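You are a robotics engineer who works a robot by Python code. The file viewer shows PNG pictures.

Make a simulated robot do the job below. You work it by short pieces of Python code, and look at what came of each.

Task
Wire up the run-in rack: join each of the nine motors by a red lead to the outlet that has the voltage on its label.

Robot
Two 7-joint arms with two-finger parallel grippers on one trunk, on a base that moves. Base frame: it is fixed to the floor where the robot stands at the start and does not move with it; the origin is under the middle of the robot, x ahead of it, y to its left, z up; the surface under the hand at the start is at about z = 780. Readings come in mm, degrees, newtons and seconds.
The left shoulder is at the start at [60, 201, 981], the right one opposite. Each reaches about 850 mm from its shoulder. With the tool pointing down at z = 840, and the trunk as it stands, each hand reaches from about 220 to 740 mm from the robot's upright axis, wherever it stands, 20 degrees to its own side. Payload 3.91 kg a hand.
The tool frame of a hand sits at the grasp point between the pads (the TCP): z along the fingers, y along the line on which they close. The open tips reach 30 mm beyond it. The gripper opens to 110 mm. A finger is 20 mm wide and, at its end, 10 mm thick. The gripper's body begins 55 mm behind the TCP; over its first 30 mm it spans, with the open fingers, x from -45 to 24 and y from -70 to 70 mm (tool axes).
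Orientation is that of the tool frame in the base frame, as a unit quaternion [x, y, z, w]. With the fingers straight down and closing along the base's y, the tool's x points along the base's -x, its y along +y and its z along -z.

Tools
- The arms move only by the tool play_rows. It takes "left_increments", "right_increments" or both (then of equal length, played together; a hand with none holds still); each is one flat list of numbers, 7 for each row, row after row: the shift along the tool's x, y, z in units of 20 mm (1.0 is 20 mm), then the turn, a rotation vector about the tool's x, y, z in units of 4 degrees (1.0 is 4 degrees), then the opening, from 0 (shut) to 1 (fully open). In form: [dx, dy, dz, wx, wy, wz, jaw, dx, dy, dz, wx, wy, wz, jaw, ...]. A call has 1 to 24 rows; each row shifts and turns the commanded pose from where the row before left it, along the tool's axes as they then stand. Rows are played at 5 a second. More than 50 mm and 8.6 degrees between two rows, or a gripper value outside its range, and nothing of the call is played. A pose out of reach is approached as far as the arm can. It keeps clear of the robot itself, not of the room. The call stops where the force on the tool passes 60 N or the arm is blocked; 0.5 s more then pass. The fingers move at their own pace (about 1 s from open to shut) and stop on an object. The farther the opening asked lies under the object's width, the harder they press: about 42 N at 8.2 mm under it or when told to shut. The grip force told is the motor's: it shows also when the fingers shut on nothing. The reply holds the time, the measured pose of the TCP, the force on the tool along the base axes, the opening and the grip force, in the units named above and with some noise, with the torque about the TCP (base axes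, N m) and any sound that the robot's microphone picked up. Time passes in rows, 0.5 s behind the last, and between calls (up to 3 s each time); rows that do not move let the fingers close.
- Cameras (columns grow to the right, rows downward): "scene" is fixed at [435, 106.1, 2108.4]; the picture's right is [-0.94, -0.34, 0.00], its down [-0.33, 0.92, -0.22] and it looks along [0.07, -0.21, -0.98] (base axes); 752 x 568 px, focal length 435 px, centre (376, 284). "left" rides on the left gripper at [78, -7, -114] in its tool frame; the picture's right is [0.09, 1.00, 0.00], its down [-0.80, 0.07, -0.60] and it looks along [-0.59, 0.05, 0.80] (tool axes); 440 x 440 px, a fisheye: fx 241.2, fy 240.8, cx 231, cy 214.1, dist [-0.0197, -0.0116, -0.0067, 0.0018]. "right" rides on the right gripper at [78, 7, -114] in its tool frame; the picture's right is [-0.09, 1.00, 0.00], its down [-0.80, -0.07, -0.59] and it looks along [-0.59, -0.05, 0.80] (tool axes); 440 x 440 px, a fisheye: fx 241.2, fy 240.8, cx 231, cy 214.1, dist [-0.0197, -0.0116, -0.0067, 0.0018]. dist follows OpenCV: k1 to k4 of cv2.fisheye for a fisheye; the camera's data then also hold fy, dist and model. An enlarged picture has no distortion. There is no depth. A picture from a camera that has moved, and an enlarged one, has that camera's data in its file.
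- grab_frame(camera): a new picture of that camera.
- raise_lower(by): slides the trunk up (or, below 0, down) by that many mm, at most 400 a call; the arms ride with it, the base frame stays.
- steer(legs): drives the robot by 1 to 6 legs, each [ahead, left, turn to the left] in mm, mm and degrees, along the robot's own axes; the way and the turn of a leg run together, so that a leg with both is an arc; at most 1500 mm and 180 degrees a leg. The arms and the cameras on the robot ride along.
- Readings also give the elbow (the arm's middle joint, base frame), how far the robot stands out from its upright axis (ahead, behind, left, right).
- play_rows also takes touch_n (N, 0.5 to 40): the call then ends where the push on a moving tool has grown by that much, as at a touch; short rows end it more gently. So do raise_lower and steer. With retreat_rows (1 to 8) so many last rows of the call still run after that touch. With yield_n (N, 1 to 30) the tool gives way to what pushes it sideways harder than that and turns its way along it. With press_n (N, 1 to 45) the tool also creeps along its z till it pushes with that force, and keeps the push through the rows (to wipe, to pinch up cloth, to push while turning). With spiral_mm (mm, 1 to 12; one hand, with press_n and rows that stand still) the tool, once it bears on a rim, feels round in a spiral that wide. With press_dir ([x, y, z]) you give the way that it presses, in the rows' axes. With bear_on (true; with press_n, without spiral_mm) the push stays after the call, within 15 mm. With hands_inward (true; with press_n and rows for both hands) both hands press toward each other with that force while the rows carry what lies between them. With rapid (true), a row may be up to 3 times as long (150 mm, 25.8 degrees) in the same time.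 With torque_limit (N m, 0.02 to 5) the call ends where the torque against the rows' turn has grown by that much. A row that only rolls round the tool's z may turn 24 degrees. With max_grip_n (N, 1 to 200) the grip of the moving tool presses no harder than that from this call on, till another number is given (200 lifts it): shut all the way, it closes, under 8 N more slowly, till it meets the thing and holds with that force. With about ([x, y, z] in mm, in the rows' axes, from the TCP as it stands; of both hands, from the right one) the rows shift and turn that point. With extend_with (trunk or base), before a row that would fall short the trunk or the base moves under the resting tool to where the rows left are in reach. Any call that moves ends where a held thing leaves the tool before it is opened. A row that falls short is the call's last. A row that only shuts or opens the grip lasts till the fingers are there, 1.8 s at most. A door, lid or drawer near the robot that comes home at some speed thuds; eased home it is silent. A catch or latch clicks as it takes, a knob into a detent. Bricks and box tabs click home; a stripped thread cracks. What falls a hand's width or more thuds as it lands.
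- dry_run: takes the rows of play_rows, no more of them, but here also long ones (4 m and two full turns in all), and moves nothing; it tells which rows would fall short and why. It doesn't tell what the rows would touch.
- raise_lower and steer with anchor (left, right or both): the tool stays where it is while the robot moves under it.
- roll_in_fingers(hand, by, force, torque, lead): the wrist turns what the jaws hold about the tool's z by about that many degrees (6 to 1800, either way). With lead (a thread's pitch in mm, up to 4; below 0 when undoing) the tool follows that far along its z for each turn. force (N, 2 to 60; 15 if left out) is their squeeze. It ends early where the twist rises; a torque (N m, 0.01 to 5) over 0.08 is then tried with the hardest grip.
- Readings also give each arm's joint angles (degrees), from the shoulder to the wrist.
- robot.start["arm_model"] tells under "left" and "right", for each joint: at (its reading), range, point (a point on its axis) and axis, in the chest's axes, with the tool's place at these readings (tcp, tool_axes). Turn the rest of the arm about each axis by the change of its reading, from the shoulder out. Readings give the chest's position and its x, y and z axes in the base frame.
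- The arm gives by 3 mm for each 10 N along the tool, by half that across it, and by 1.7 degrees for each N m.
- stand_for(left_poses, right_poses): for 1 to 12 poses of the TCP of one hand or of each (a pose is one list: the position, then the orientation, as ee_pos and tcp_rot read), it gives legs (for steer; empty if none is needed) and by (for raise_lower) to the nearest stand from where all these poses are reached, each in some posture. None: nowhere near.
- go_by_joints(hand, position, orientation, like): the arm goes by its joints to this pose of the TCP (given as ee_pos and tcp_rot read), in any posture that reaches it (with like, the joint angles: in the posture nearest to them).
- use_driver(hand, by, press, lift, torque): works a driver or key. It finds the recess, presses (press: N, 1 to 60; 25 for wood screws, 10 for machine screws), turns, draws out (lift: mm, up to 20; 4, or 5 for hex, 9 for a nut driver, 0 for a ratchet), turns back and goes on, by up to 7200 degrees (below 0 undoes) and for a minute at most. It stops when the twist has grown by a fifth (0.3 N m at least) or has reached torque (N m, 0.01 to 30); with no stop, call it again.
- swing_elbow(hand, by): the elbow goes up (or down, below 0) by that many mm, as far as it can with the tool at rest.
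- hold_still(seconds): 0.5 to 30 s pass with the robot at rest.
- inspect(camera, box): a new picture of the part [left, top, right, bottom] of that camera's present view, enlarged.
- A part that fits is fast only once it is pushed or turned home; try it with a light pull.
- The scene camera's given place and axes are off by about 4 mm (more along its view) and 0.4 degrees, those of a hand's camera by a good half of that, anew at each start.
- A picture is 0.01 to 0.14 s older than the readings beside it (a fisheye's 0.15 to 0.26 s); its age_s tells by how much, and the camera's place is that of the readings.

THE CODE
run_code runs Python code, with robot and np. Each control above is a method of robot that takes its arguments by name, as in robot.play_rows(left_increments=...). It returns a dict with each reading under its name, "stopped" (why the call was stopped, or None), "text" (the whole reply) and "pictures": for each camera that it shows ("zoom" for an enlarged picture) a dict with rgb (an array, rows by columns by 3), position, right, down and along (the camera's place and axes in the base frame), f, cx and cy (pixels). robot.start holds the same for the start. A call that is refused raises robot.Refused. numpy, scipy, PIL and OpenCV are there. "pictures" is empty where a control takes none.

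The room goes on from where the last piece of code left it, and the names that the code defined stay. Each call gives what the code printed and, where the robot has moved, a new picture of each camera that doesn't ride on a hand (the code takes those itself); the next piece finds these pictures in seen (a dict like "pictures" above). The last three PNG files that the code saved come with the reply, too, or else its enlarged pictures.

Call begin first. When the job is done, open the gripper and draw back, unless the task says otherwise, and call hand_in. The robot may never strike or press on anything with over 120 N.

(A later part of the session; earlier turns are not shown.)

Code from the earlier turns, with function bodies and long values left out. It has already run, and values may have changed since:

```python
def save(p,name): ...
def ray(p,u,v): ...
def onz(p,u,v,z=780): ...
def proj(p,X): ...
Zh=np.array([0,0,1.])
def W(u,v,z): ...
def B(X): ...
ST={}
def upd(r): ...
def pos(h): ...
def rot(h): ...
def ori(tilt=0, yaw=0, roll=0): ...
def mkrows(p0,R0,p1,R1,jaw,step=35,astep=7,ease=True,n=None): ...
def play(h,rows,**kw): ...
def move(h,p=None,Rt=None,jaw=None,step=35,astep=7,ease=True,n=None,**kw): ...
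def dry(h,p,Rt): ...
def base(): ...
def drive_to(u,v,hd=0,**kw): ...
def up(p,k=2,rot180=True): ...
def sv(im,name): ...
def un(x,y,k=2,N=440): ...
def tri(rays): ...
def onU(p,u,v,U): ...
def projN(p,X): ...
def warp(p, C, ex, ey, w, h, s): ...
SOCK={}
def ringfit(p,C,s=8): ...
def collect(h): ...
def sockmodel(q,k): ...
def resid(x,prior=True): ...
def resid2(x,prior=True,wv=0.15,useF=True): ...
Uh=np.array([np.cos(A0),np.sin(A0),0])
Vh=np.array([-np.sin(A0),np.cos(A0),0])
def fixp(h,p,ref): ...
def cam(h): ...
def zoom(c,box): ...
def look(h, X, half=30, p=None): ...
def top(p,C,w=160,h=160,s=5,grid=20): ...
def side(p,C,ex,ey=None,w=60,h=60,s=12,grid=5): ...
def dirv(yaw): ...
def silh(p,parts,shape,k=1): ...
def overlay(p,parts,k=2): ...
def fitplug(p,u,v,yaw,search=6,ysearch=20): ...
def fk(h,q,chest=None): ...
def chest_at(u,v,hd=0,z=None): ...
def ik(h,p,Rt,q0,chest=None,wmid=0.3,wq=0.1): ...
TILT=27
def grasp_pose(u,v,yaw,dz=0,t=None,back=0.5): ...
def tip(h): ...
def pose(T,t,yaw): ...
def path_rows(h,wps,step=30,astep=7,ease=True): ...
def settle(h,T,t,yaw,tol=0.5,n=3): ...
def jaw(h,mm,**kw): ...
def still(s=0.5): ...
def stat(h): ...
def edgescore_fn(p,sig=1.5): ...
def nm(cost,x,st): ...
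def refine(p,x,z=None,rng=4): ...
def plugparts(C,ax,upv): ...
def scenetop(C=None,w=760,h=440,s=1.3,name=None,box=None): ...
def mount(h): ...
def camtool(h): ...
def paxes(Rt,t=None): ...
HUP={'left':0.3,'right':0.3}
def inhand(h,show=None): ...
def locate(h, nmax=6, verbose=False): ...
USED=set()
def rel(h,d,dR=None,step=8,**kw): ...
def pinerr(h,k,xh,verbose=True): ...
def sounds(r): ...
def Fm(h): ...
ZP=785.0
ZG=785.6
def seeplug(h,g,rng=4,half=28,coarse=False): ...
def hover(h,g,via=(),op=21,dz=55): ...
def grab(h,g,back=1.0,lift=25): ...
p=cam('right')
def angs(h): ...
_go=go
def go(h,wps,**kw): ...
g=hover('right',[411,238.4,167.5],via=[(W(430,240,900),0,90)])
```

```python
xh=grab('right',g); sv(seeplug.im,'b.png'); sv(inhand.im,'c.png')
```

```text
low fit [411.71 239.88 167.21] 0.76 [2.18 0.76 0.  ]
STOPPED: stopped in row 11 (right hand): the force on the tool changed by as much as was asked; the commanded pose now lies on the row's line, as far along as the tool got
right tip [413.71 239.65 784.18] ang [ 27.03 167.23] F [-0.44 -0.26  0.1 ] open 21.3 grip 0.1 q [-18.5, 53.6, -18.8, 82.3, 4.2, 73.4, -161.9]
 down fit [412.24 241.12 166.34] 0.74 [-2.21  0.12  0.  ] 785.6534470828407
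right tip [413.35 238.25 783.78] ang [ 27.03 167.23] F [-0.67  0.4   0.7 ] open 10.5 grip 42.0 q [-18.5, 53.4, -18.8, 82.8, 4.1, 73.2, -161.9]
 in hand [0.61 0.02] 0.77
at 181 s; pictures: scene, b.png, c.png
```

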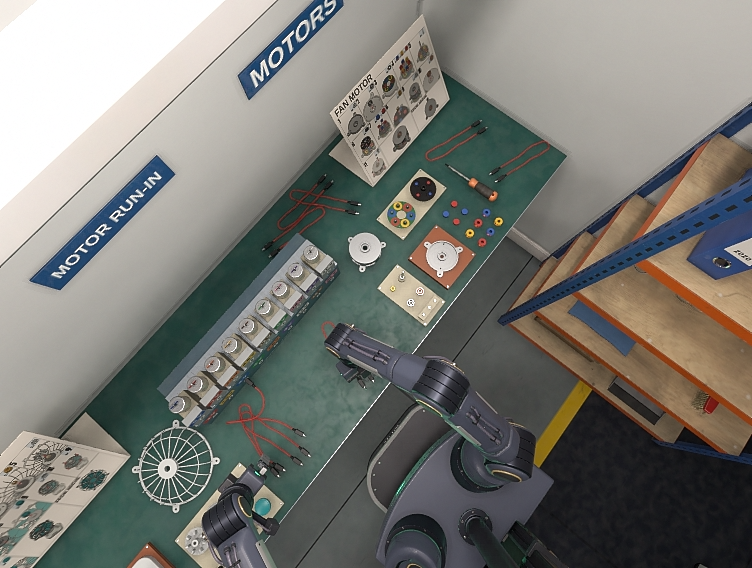

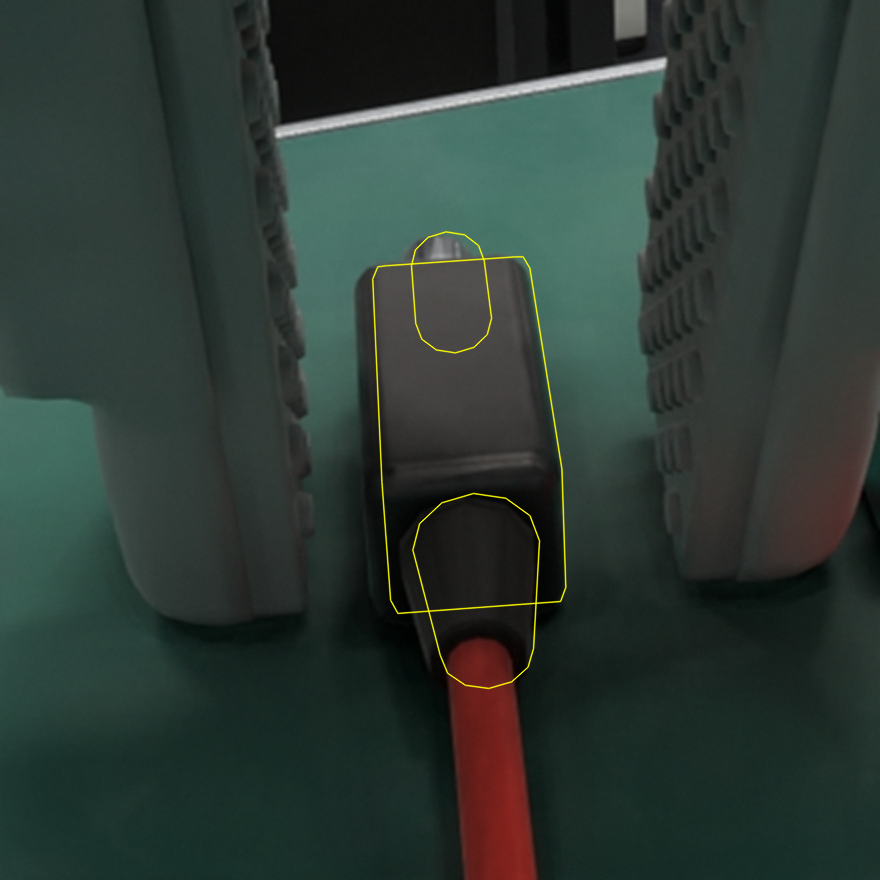

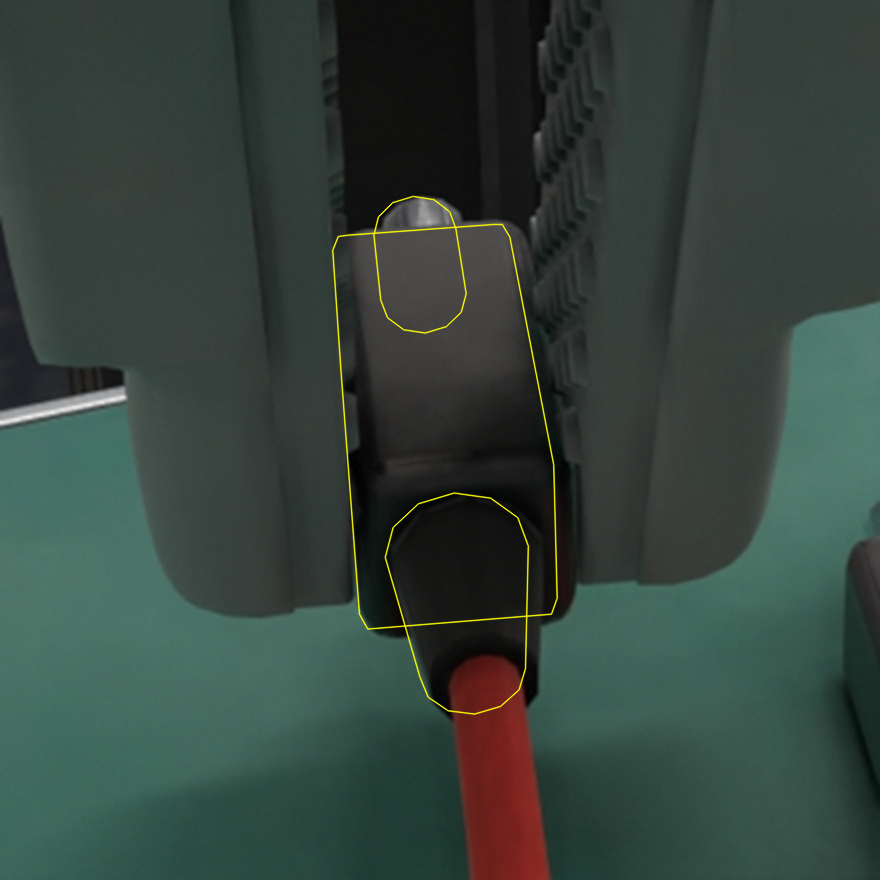

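```python
def plugparts(C,ax,upv):
    s=np.cross(upv,ax); parts=[]; a1=5.8
    parts.append(np.array([C+ax*a+s*b+upv*c for a0 in(-1,1) for b0 in(-1,1) for c0 in(-1,1) for a,b,c in[(a0*13,b0*(a1-1.4),c0*(a1-1.4)),(a0*11.6,b0*a1,c0*(a1-1.4)),(a0*11.6,b0*(a1-1.4),c0*a1),(a0*12.4,b0*(a1-.6),c0*(a1-.6))]]))
    an=np.linspace(0,2*np.pi,12,endpoint=False)
    cyl=lambda L:np.array([C+ax*a+r*(s*np.cos(t)+upv*np.sin(t)) for a,r in L for t in an])
    parts.append(cyl([(-13,4.0),(-23,2.8)])); parts.append(cyl([(13,2.7),(21,2.7),(22.5,1.5)]))
    return parts
print(inhand('right'))
go('left',[(W(480,560,1000),60,-70)])
go('right',[(W(460,245,900),20,160),(W(490,250,1000),10,140)],step=20,astep=5); still(1); stat('right'); sv(up(cam('left')),'a.png')
go('right',[(W(490,250,1120),10,90)],step=15,astep=5); still(1); stat('right'); sv(up(cam('left')),'b.png')
```

```text
(array([ 0.48, -0.36]), np.float64(0.8283430944817717))
right tip [488.14 250.9  998.88] ang [ 10.31 140.29] F [-0.06 -0.13  0.2 ] open 10.5 grip 42.3 q [-30.1, 39.0, -25.0, 64.0, 3.4, 89.8, -131.0]
right tip [ 490.43  251.43 1120.64] ang [ 9.83 90.1 ] F [0.03 0.22 0.5 ] open 10.5 grip 41.7 q [-37.4, 35.0, -35.4, 50.1, 9.6, 100.9, -81.9]
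at 194 s; pictures: scene, a.png, b.png
```

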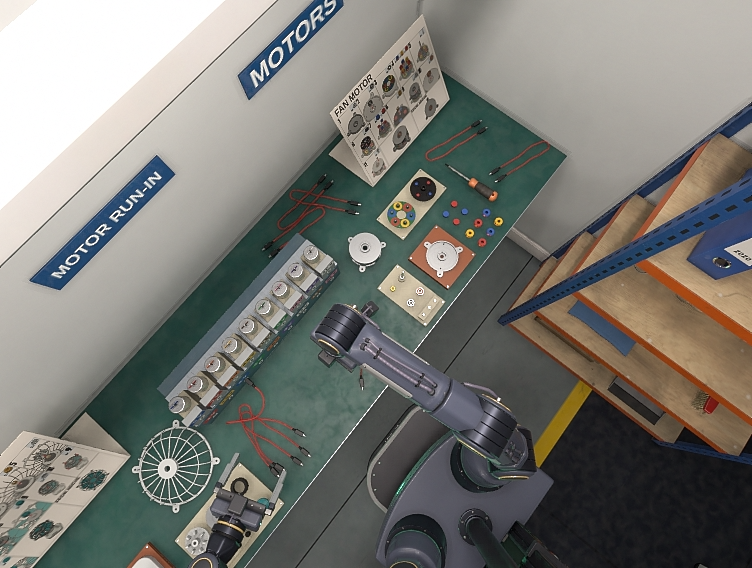

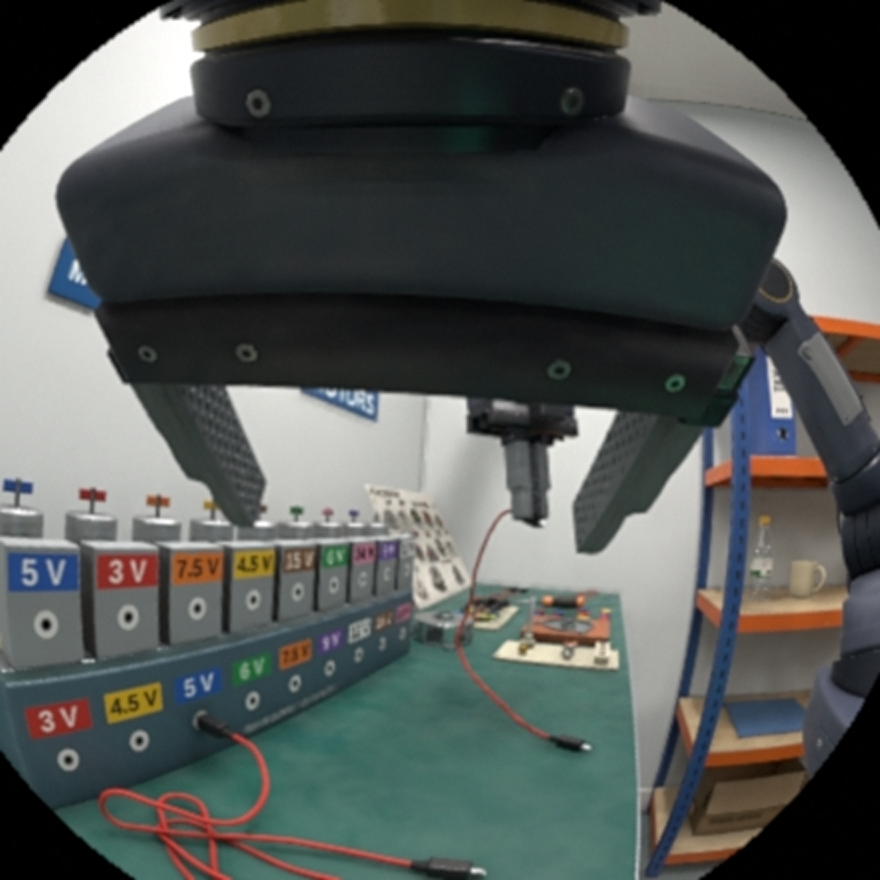

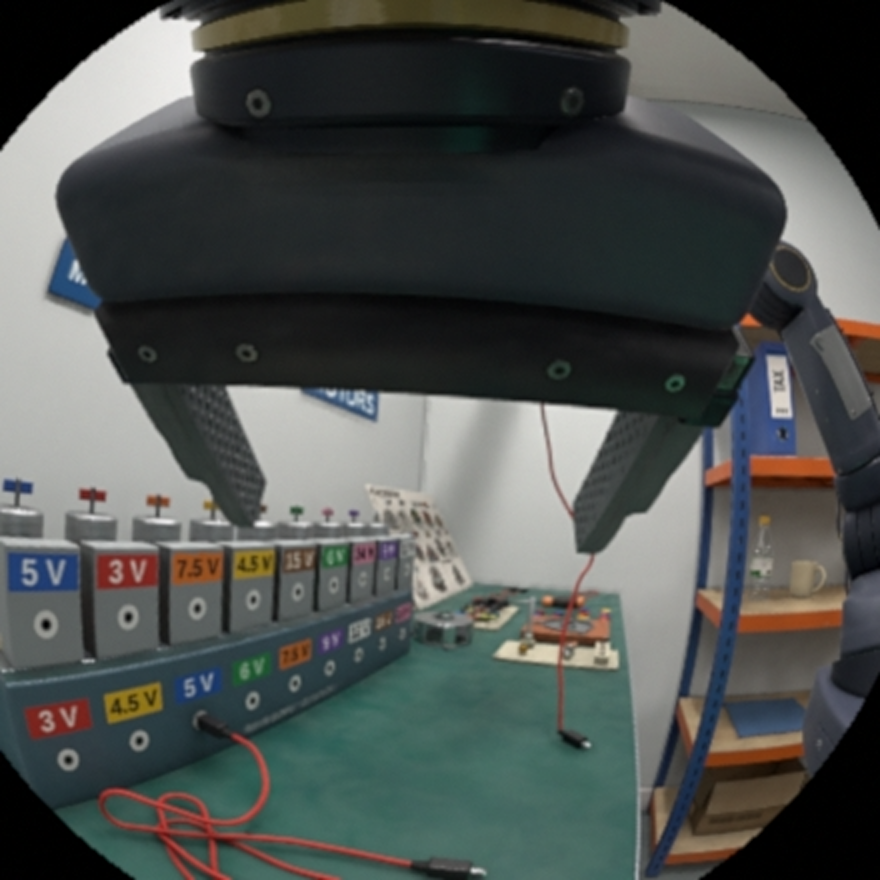

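```python
def aim(h,k,xh,gap=5,up=0.35):
    go(h,[(SOCK[k]-Uh*(22.5+xh[0]+gap+2),TILT,0)],step=10); still()
    for i in range(5):
        e,dR,n=pinerr(h,k,xh,False); e[2]-=up; print('  aim',e,n,round(np.degrees(dR.magnitude()),2))
        if np.hypot(e[1],e[2])<0.45 and dR.magnitude()<0.009: break
        rel(h,-0.85*W(e[0]+gap,e[1],e[2]),dR if dR.magnitude()>0.006 else None); still()
    return e
def push(h,k,xh,e,f=13):
    F0=Fm(h); r=rel(h,Uh*(-e[0]+9.4+6),step=1,touch_n=f); F=Fm(h)
    e=pinerr(h,k,xh,False)[0]; print('  push',sounds(r),'F',F-F0,'pin',e); return e,bool(sounds(r)),F0
def letgo(h,k,xh,F0=np.zeros(3)):
    for i in range(10):
        F=Fm(h)-F0
        if F[0]>1.8: break
        rel(h,-Uh*(1.6 if F[0]<-6 else 0.8)+Zh*np.clip(F[2]*0.08,-.4,.4)+Vh*np.clip(F[1]*0.08,-.4,.4),step=2)
    e=pinerr(h,k,xh,False)[0]; print('  pull',F,'pin',e)
    if e[0]<8.7: print('NOT HOME'); return False
    jaw(h,22); still(); rel(h,-rot(h).apply([0,0,35]),step=10); USED.add(k); return True
xh=inhand('right')[0]
go('left',[(W(480,620,1000),50,-50)])
go('right',[(W(520,290,1050),15,45),(W(570,350,940),TILT,5),(W(630,406,850),TILT,0)],step=15,astep=5); still()
xh,sc=inhand('right','a.png'); print(xh,sc)
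e=aim('right','o3',xh); stat('right'); sv(up(cam('right')),'b.png'); sv(up(look('right',SOCK['o3'],40)),'c.png')
```

```text
[ 0.39 -0.38] 0.8620379950598333
  aim [-3.77  1.35 -2.36] 4 0.17
  aim [-5.18  0.33 -0.22] 4 0.15
right tip [654.92 407.22 819.66] ang [26.96  0.28] F [ 0.5   0.07 -0.1 ] open 10.5 grip 41.7 q [-46.8, 77.0, -51.8, 56.9, 28.8, 42.8, 11.8]
at 208 s; pictures: scene, a.png, b.png, c.png
```

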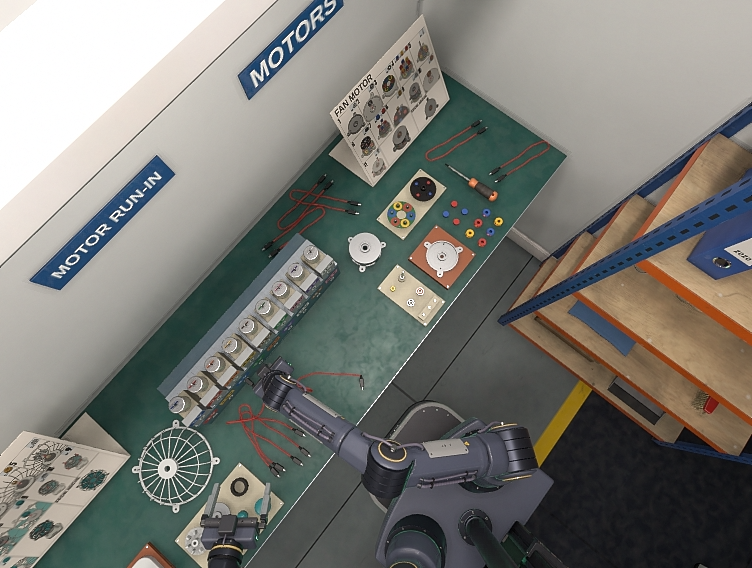

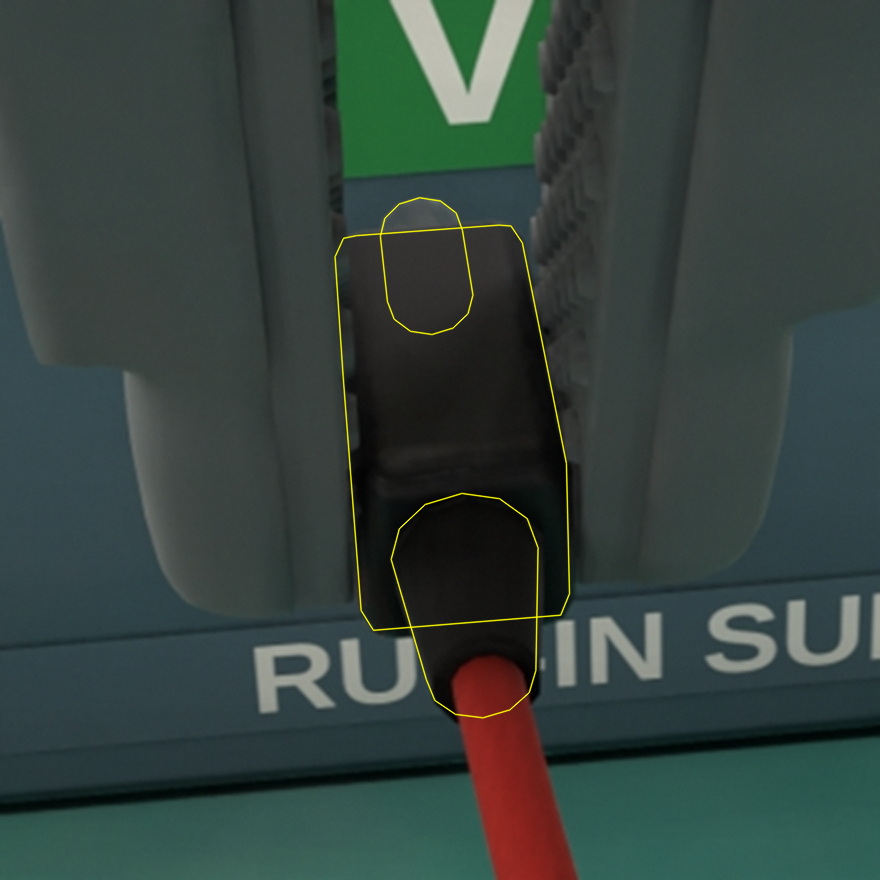

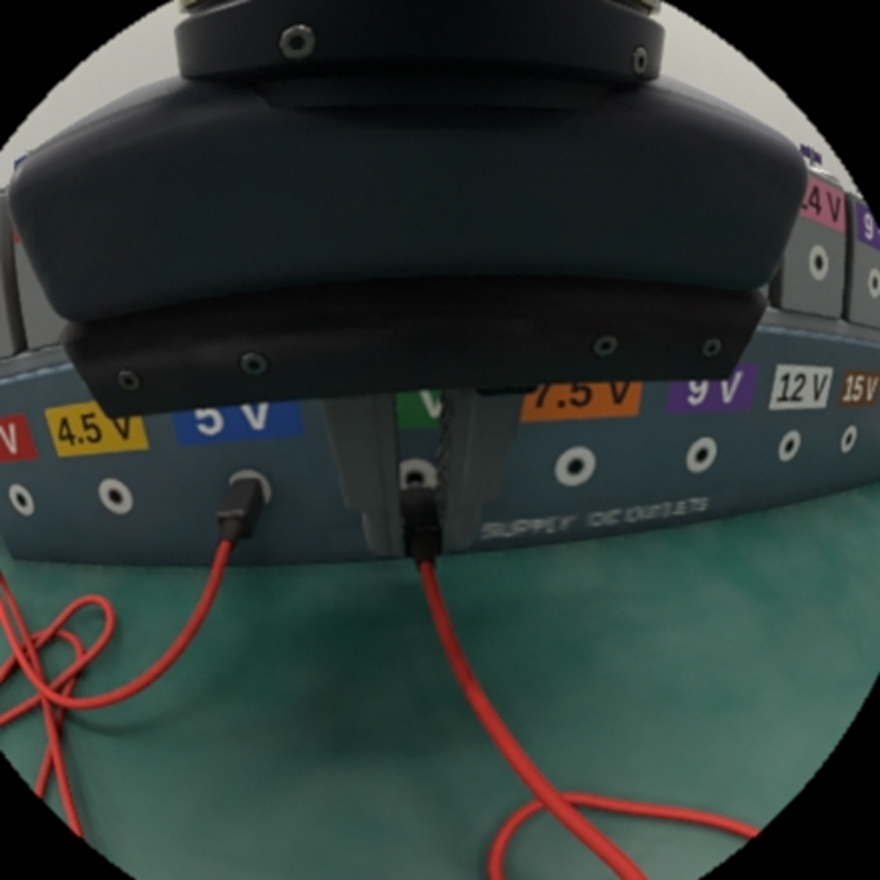

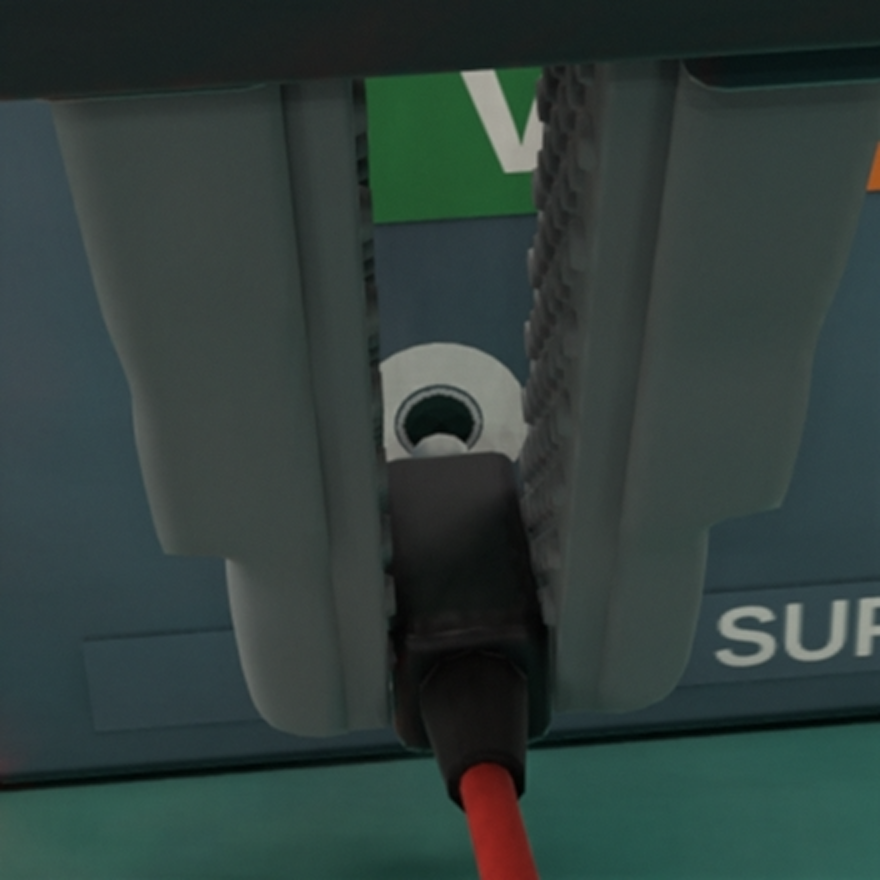

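```python
e,snap,F0=push('right','o3',xh,e)
if e[0]>8.7:
    letgo('right','o3',xh,F0)
    go('right',[(W(560,380,930),TILT,0),(W(450,180,1000),10,0)],jaw=0.9); print(robot.swing_elbow.__doc__ if hasattr(robot.swing_elbow,'__doc__') else '')
    stat('right'); print(B(ST['right_elbow']))
    scenetop(name='b.png')
```

```text
push ['heard: snap'] F [-9.69 -0.65 -2.36] pin [11.64 -0.08 -1.03]
  pull [ 2.21 -0.27 -3.75] pin [11.66  0.01 -0.88]
None
right tip [449.14 181.07 998.1 ] ang [10.44 -0.19] F [-0.5  -0.39  0.8 ] open 98.8 grip 0.0 q [-63.9, 30.4, -69.5, 92.9, 9.8, 64.2, -5.6]
[ 103.94  207.37 1315.2 ]
at 225 s; pictures: scene, b.png
```

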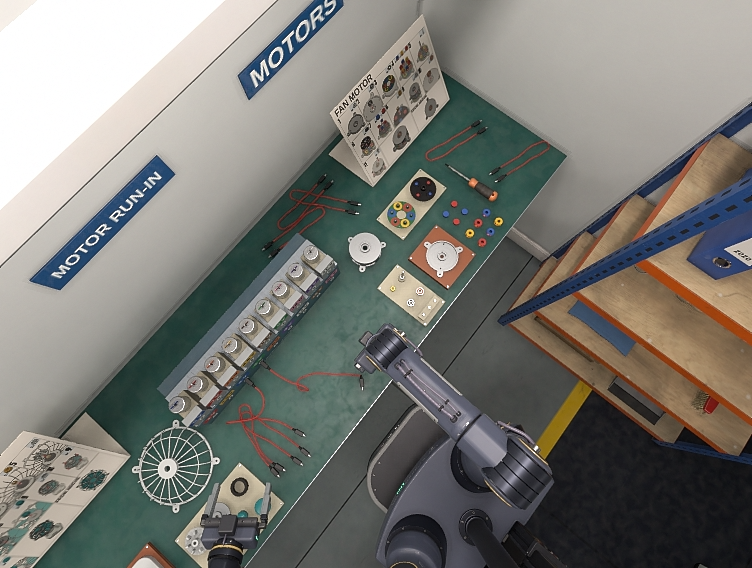

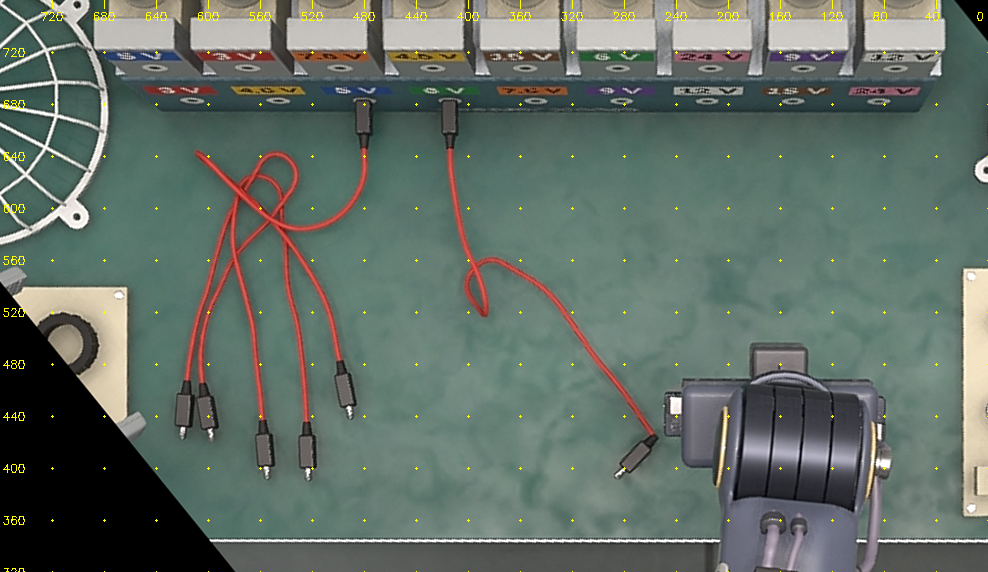

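```python
HUP['right']=1.4
h='left'
go(h,[(W(470,600,900),0,9),(W(427,591,830),0,9)],jaw=11.5/110); still()
x,sc=seeplug(h,[451.4,594.9,188.9]); print(x,sc); sv(seeplug.im,'a.png')
T,Rt=camtool(h); P=W(x[0],x[1],0)+25*dirv(x[2]); d=P-T; d[2]=796-T[2]; rel(h,d); still()
x,sc=seeplug(h,x); print(x,sc); T,Rt=camtool(h); P=W(x[0],x[1],0)+25*dirv(x[2]); print(B(P-T),B(T)); sv(up(look(h,W(x[0]-15,x[1],785),35)),'b.png')
```

```text
[451.17 597.6  187.  ] 0.6147089134135387
[452.34 599.86 183.16] 0.5335590116124309
[  -0.83    4.03 -795.71] [428.21 594.46 795.71]
at 231 s; pictures: scene, a.png, b.png
```

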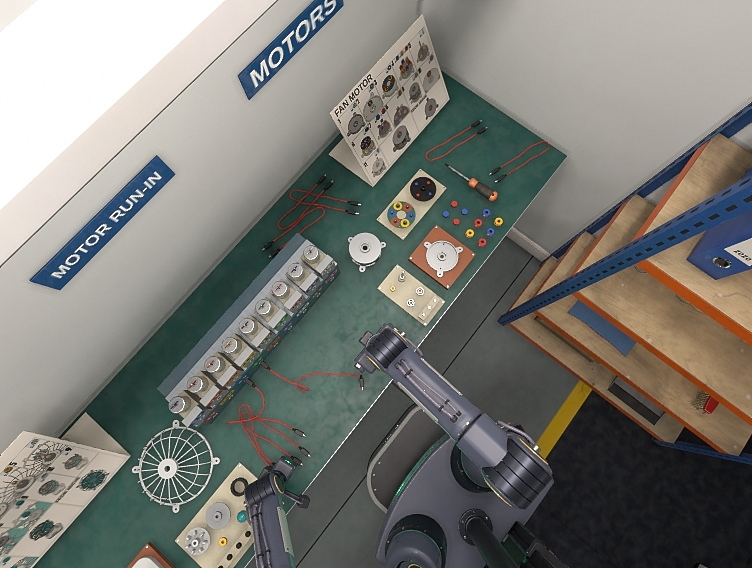

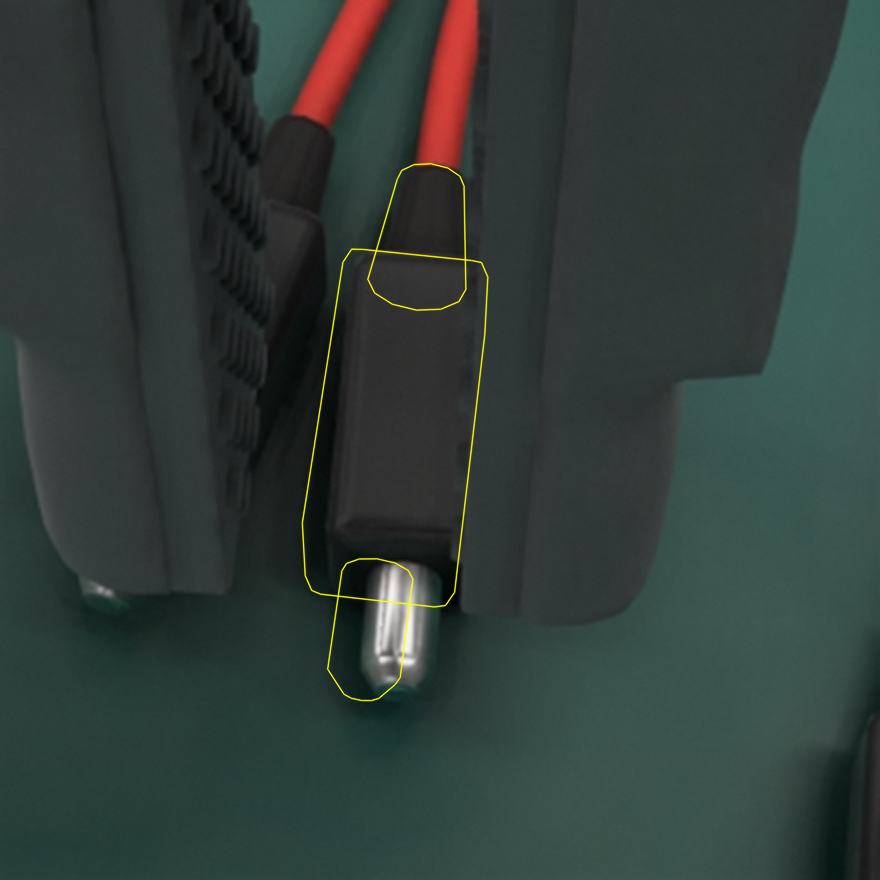

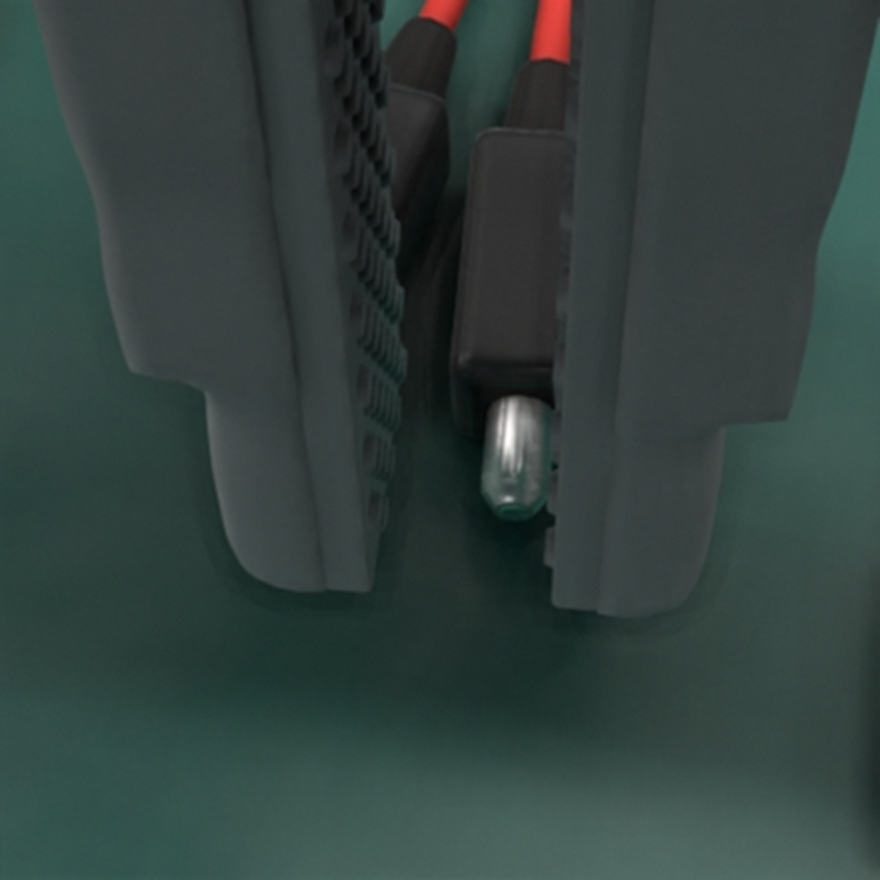

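```python
rel(h,W(-2,-3,0)); r=rel(h,-20*Zh,step=1.5,touch_n=2); still(); stat(h)
sv(up(look(h,W(436,593,785),35)),'a.png')
if tip(h)[2]<783:
    rel(h,0.7*Zh); jaw(h,0); still(); stat(h)
    rel(h,1.5*Zh); rel(h,W(-50,-6,0),step=5); rel(h,-1.5*Zh); still(); stat(h); jaw(h,14); rel(h,40*Zh)
    go(h,[(W(520,570,920),-10,0)],jaw=1); still(); p=cam(h); sv(top(p,W(530,540,783),320,360,2.6),'b.png')
```

```text
STOPPED: stopped in row 13 (left hand): the force on the tool changed by as much as was asked; the commanded pose now lies on the row's line, as far along as the tool got
left tip [426.97 590.66 780.9 ] ang [-0.13  9.11] F [ 0.98 -0.08 -0.3 ] open 11.7 grip 0.0 q [3.9, 34.8, 2.2, 105.5, -32.0, 43.6, 31.8]
left tip [426.55 591.37 781.7 ] ang [-0.25  9.11] F [-0.34 -0.23 -0.3 ] open 4.2 grip 42.4 q [4.0, 34.7, 2.2, 105.6, -32.0, 43.7, 31.7]
left tip [374.81 585.1  780.8 ] ang [-0.25  9.11] F [1.07 0.59 0.3 ] open 4.2 grip 41.8 q [2.1, 29.4, 0.4, 116.6, -34.0, 38.6, 35.7]
at 246 s; pictures: scene, a.png, b.png
```

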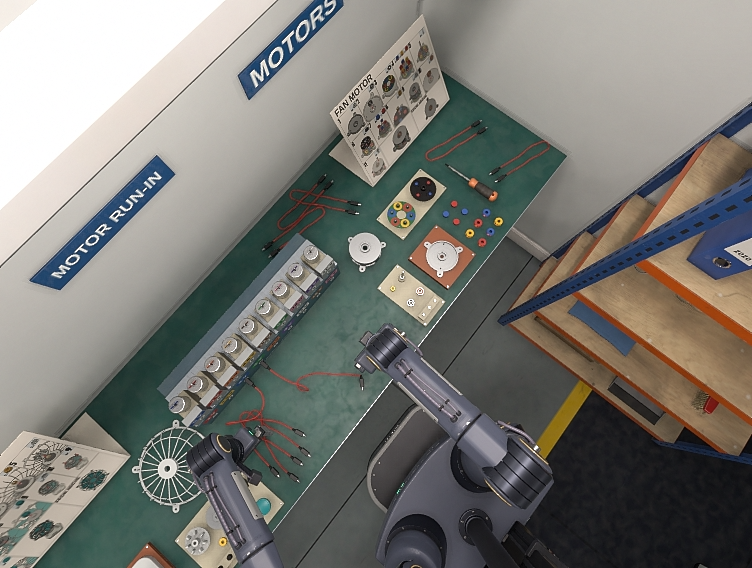

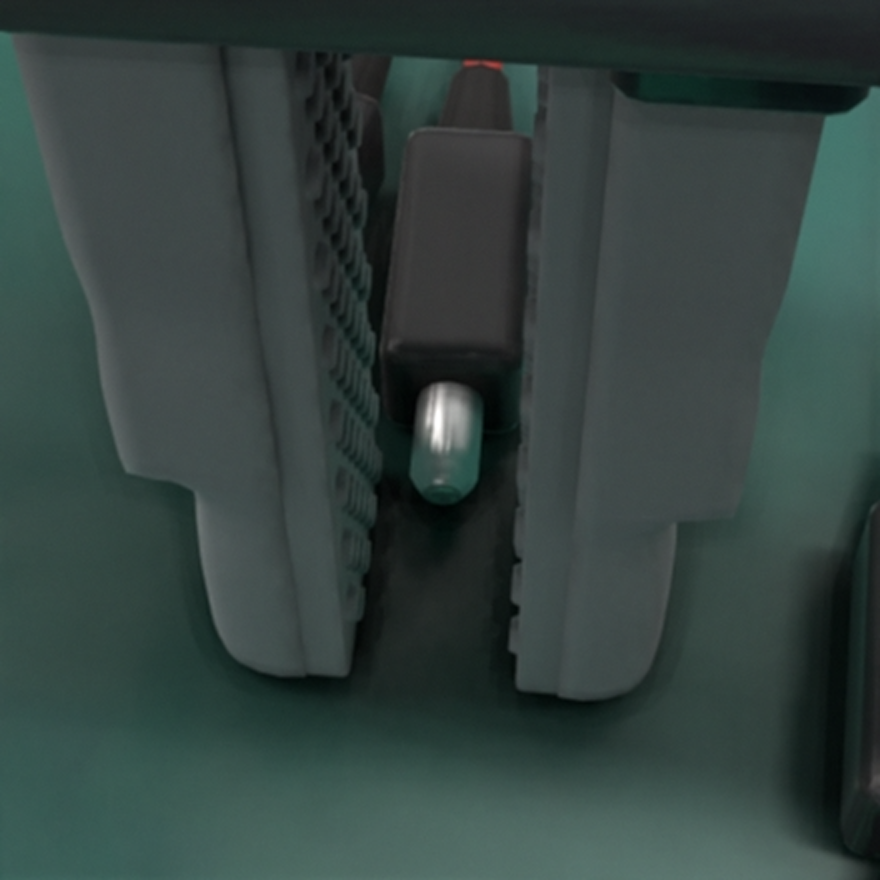

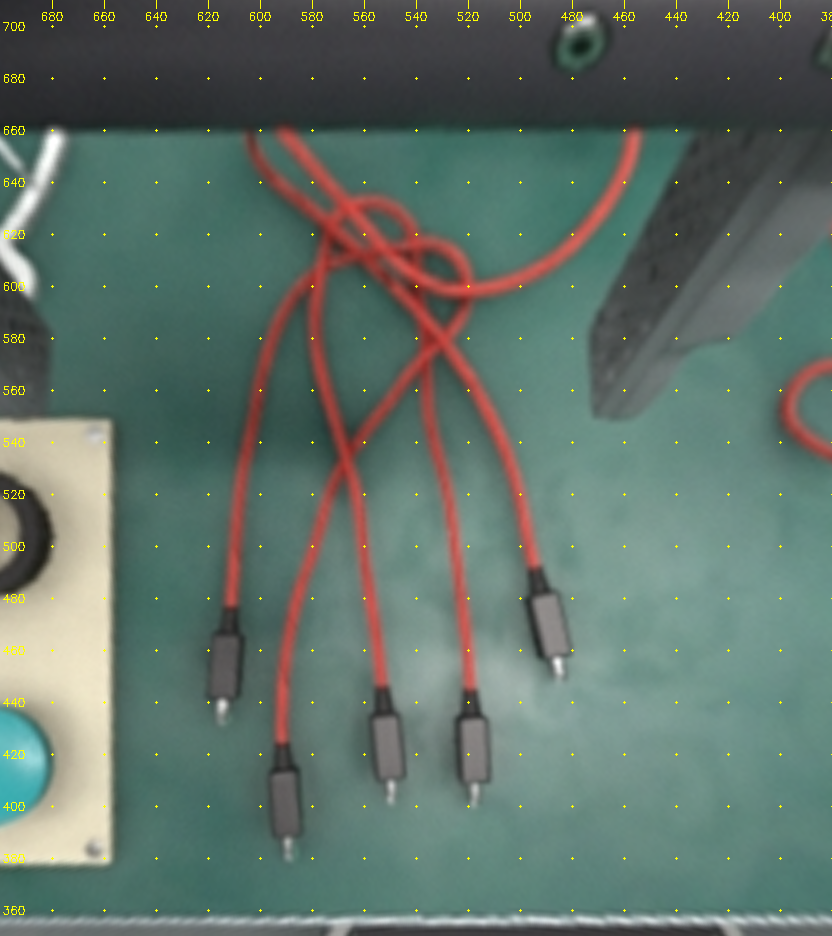

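```python
x,sc=seeplug(h,[401,590,-177],coarse=True); print(x,sc)
g=hover(h,x,via=[(W(430,590,900),0,-90)])
xh=grab(h,g,back=1.5,lift=15); sv(inhand.im,'a.png')
if xh is not None:
    go(h,[(W(330,610,810),TILT,-177),(W(275,630,830),20,-170)],step=10); still(); stat(h); sv(up(cam(h)),'b.png')
```

```text
[ 403.29  591.76 -176.08] 0.8332769455593334
hover fit [ 403.34  589.08 -175.98] 0.88
left tip [404.38 590.53 840.93] ang [  27.24 -176.01] F [ 0.36 -0.72  0.5 ] open 21.2 grip 0.1 q [24.2, 46.1, 36.4, 84.7, -36.2, 90.6, -149.6]
 low fit [ 404.56  589.68 -175.85] 0.86 [ 2.19 -0.7   0.  ]
STOPPED: stopped in row 10 (left hand): the force on the tool changed by as much as was asked; the commanded pose now lies on the row's line, as far along as the tool got
left tip [407.27 587.73 783.53] ang [  27.24 -176.01] F [-0.91 -0.43  0.3 ] open 21.2 grip 0.1 q [25.0, 52.5, 34.7, 85.0, -40.2, 84.9, -148.4]
 down fit [ 403.79  589.88 -176.08] 0.91 [-1.55  1.64  0.  ] 784.5666837148405
left tip [403.51 590.27 785.12] ang [  27.23 -175.99] F [ 0.28  0.1  -0.5 ] open 10.9 grip 42.4 q [25.4, 52.1, 34.7, 85.5, -40.2, 84.7, -148.6]
 in hand [1.06 0.43] 0.84
left tip [275.32 631.29 830.76] ang [  19.74 -170.07] F [ 0.02  0.54 -0.7 ] open 10.9 grip 41.9 q [42.6, 23.5, 39.5, 118.3, -33.8, 67.8, -149.2]
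at 267 s; pictures: scene, a.png, b.png
```

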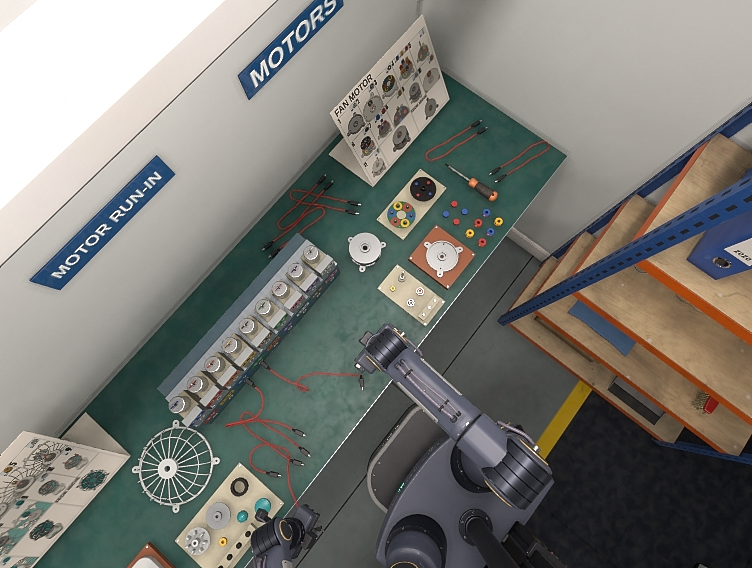

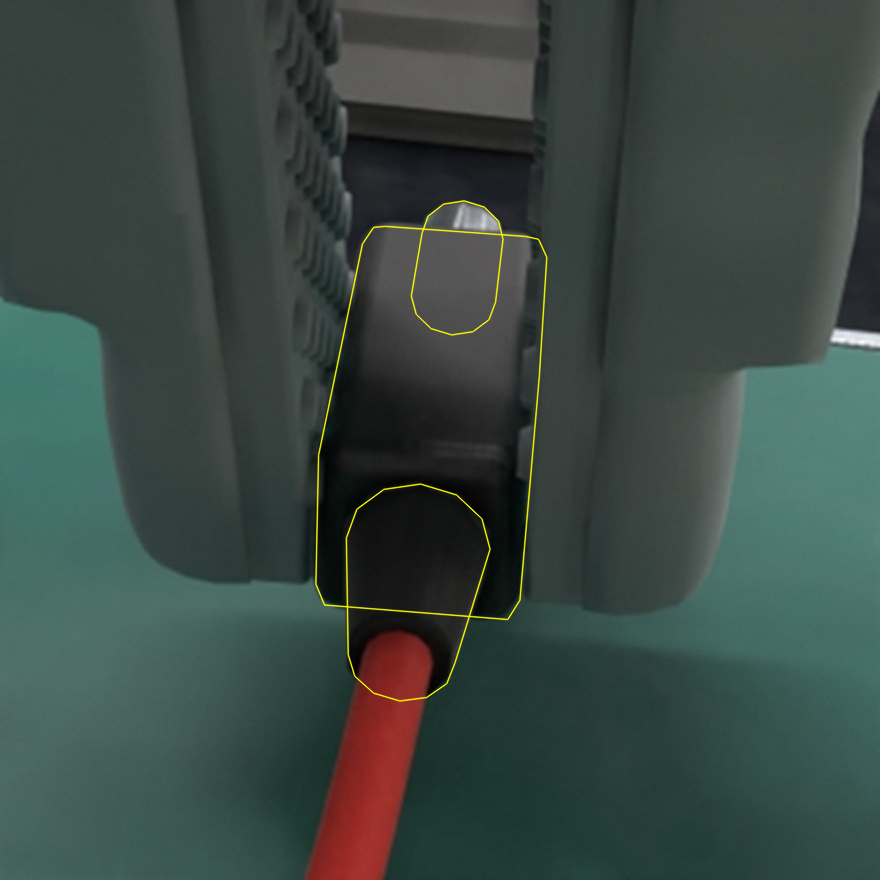

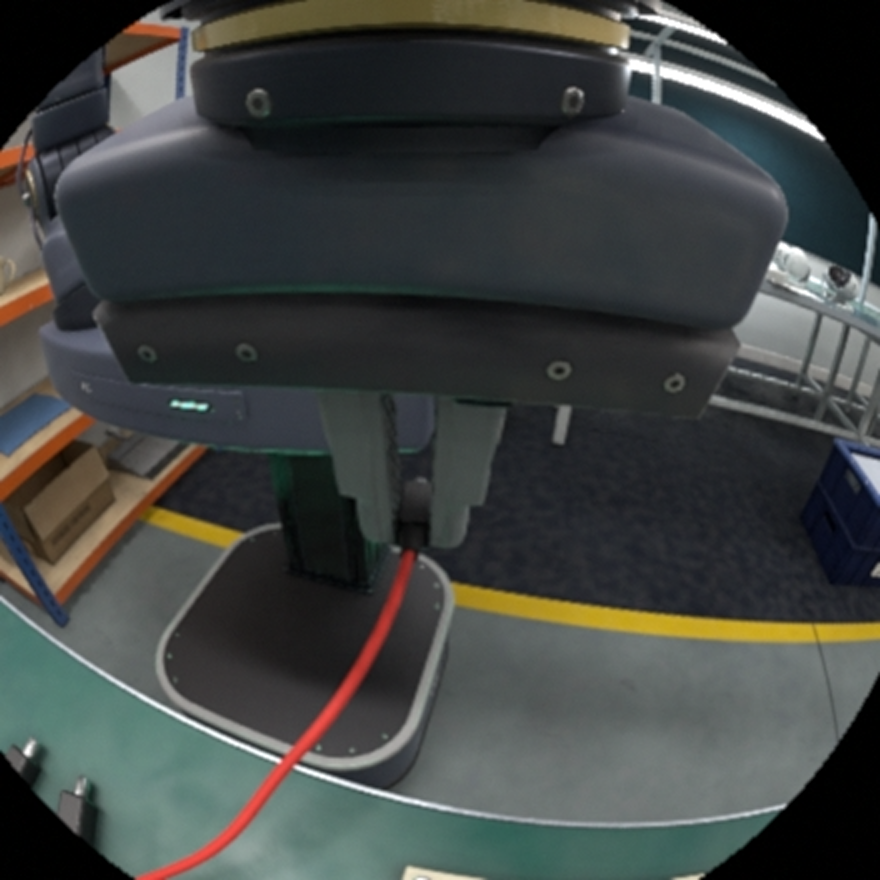

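```python
z=zoom('scene',[205,385,345,520]); sv(top(z,W(490,560,783),300,400,2.4,20),'a.png')
```

```text
at 267 s; pictures: a.png
```

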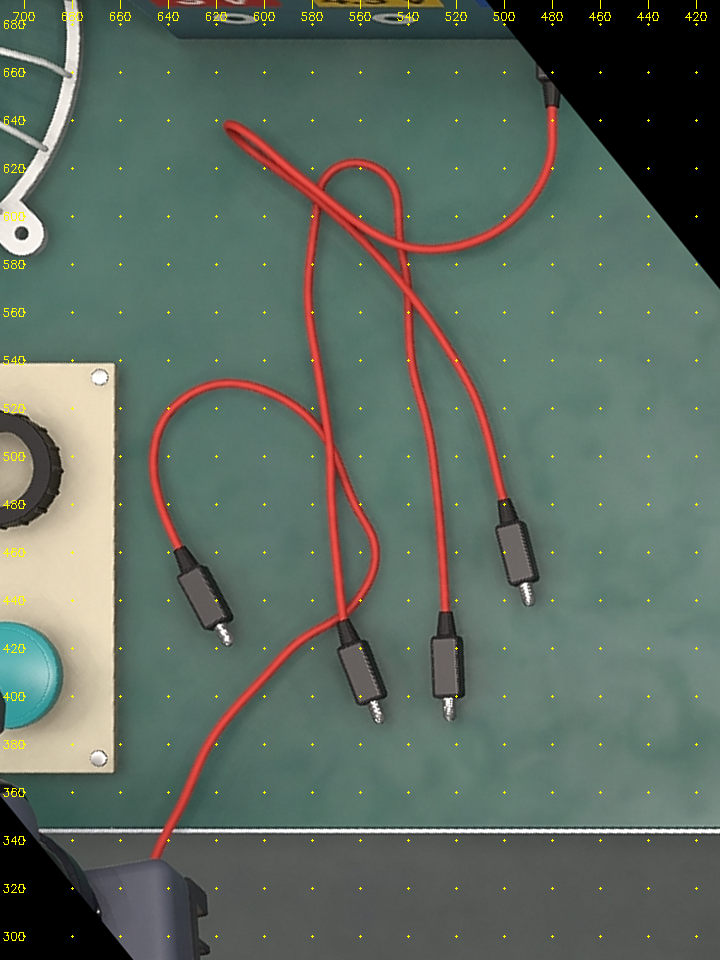

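```python
go(h,[(W(290,700,830),20,-160),(W(330,720,900),15,-140),(W(400,670,1000),10,-100)],step=12,astep=5); still(); stat(h)
z=zoom('scene',[205,385,345,520]); sv(top(z,W(490,560,783),300,400,2.4,20),'a.png')
go('right',[(W(480,300,930),55,80)]); sv(up(cam('right')),'b.png')
```

```text
left tip [398.89 668.93 999.75] ang [   9.98 -100.29] F [-0.07  0.5   0.1 ] open 10.9 grip 42.4 q [36.3, 13.1, 34.6, 88.0, -17.8, 82.7, -99.2]
at 278 s; pictures: scene, a.png, b.png
```

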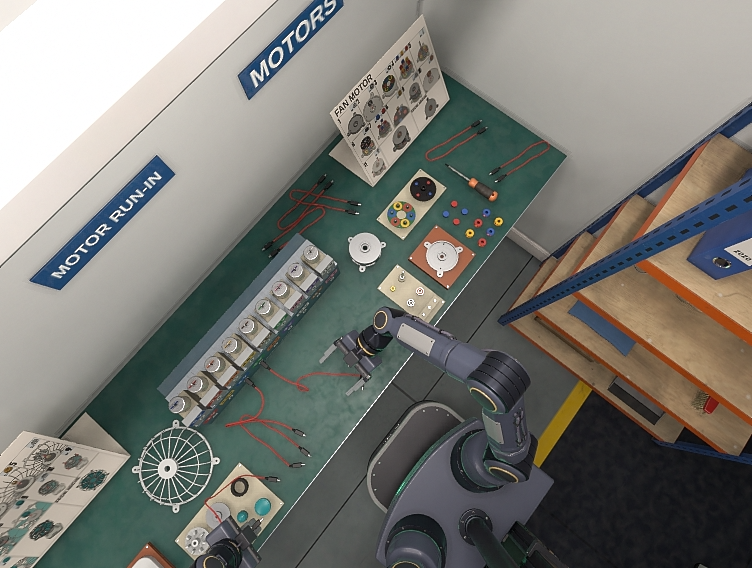

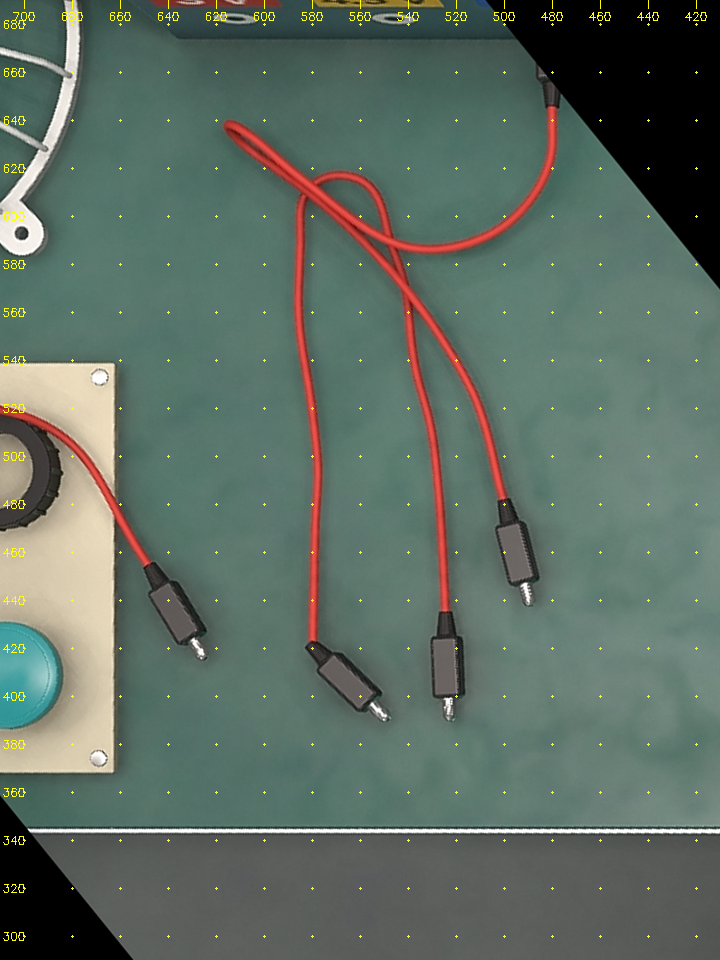

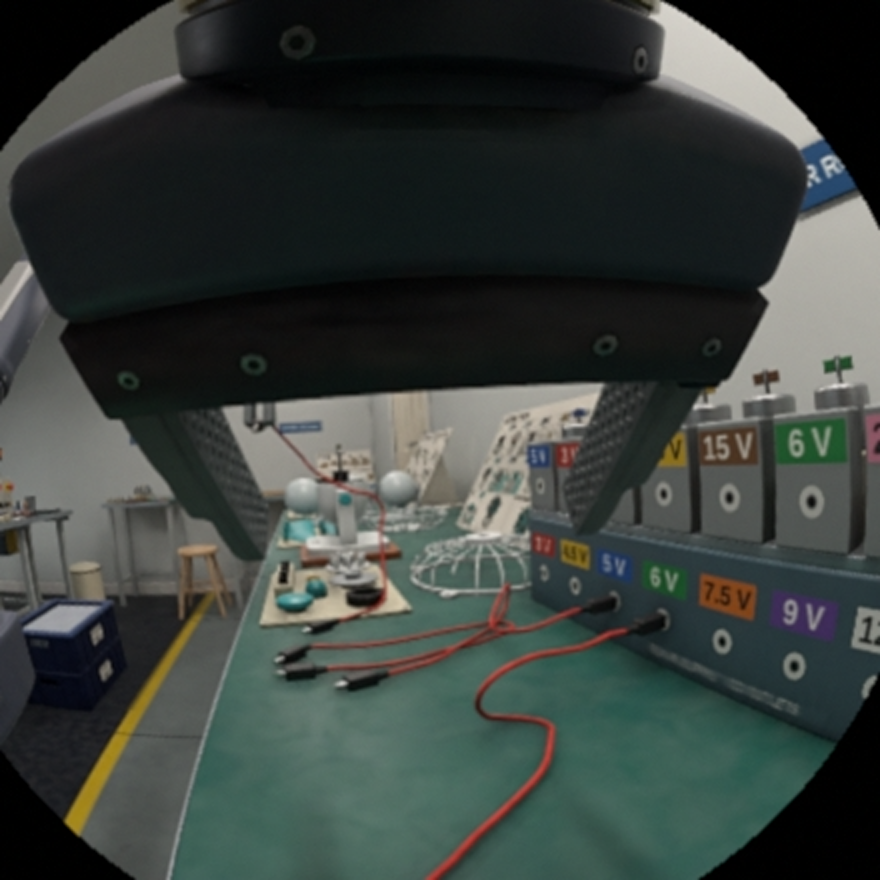

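```python
go(h,[(W(470,600,1070),10,-60),(W(540,560,1030),20,-15),(W(610,585,930),TILT,0),(W(650,599,875),TILT,0)],step=15,astep=5); still(); stat(h)
sv(up(cam(h)),'a.png'); sv(up(look('right',W(590,590,830),120)),'b.png')
```

```text
left tip [651.2  600.15 875.8 ] ang [27.15  0.34] F [-0.04  0.73 -0.2 ] open 10.9 grip 41.7 q [8.4, 43.4, 14.0, 74.6, -44.3, 41.7, 23.7]
at 286 s; pictures: scene, a.png, b.png
```

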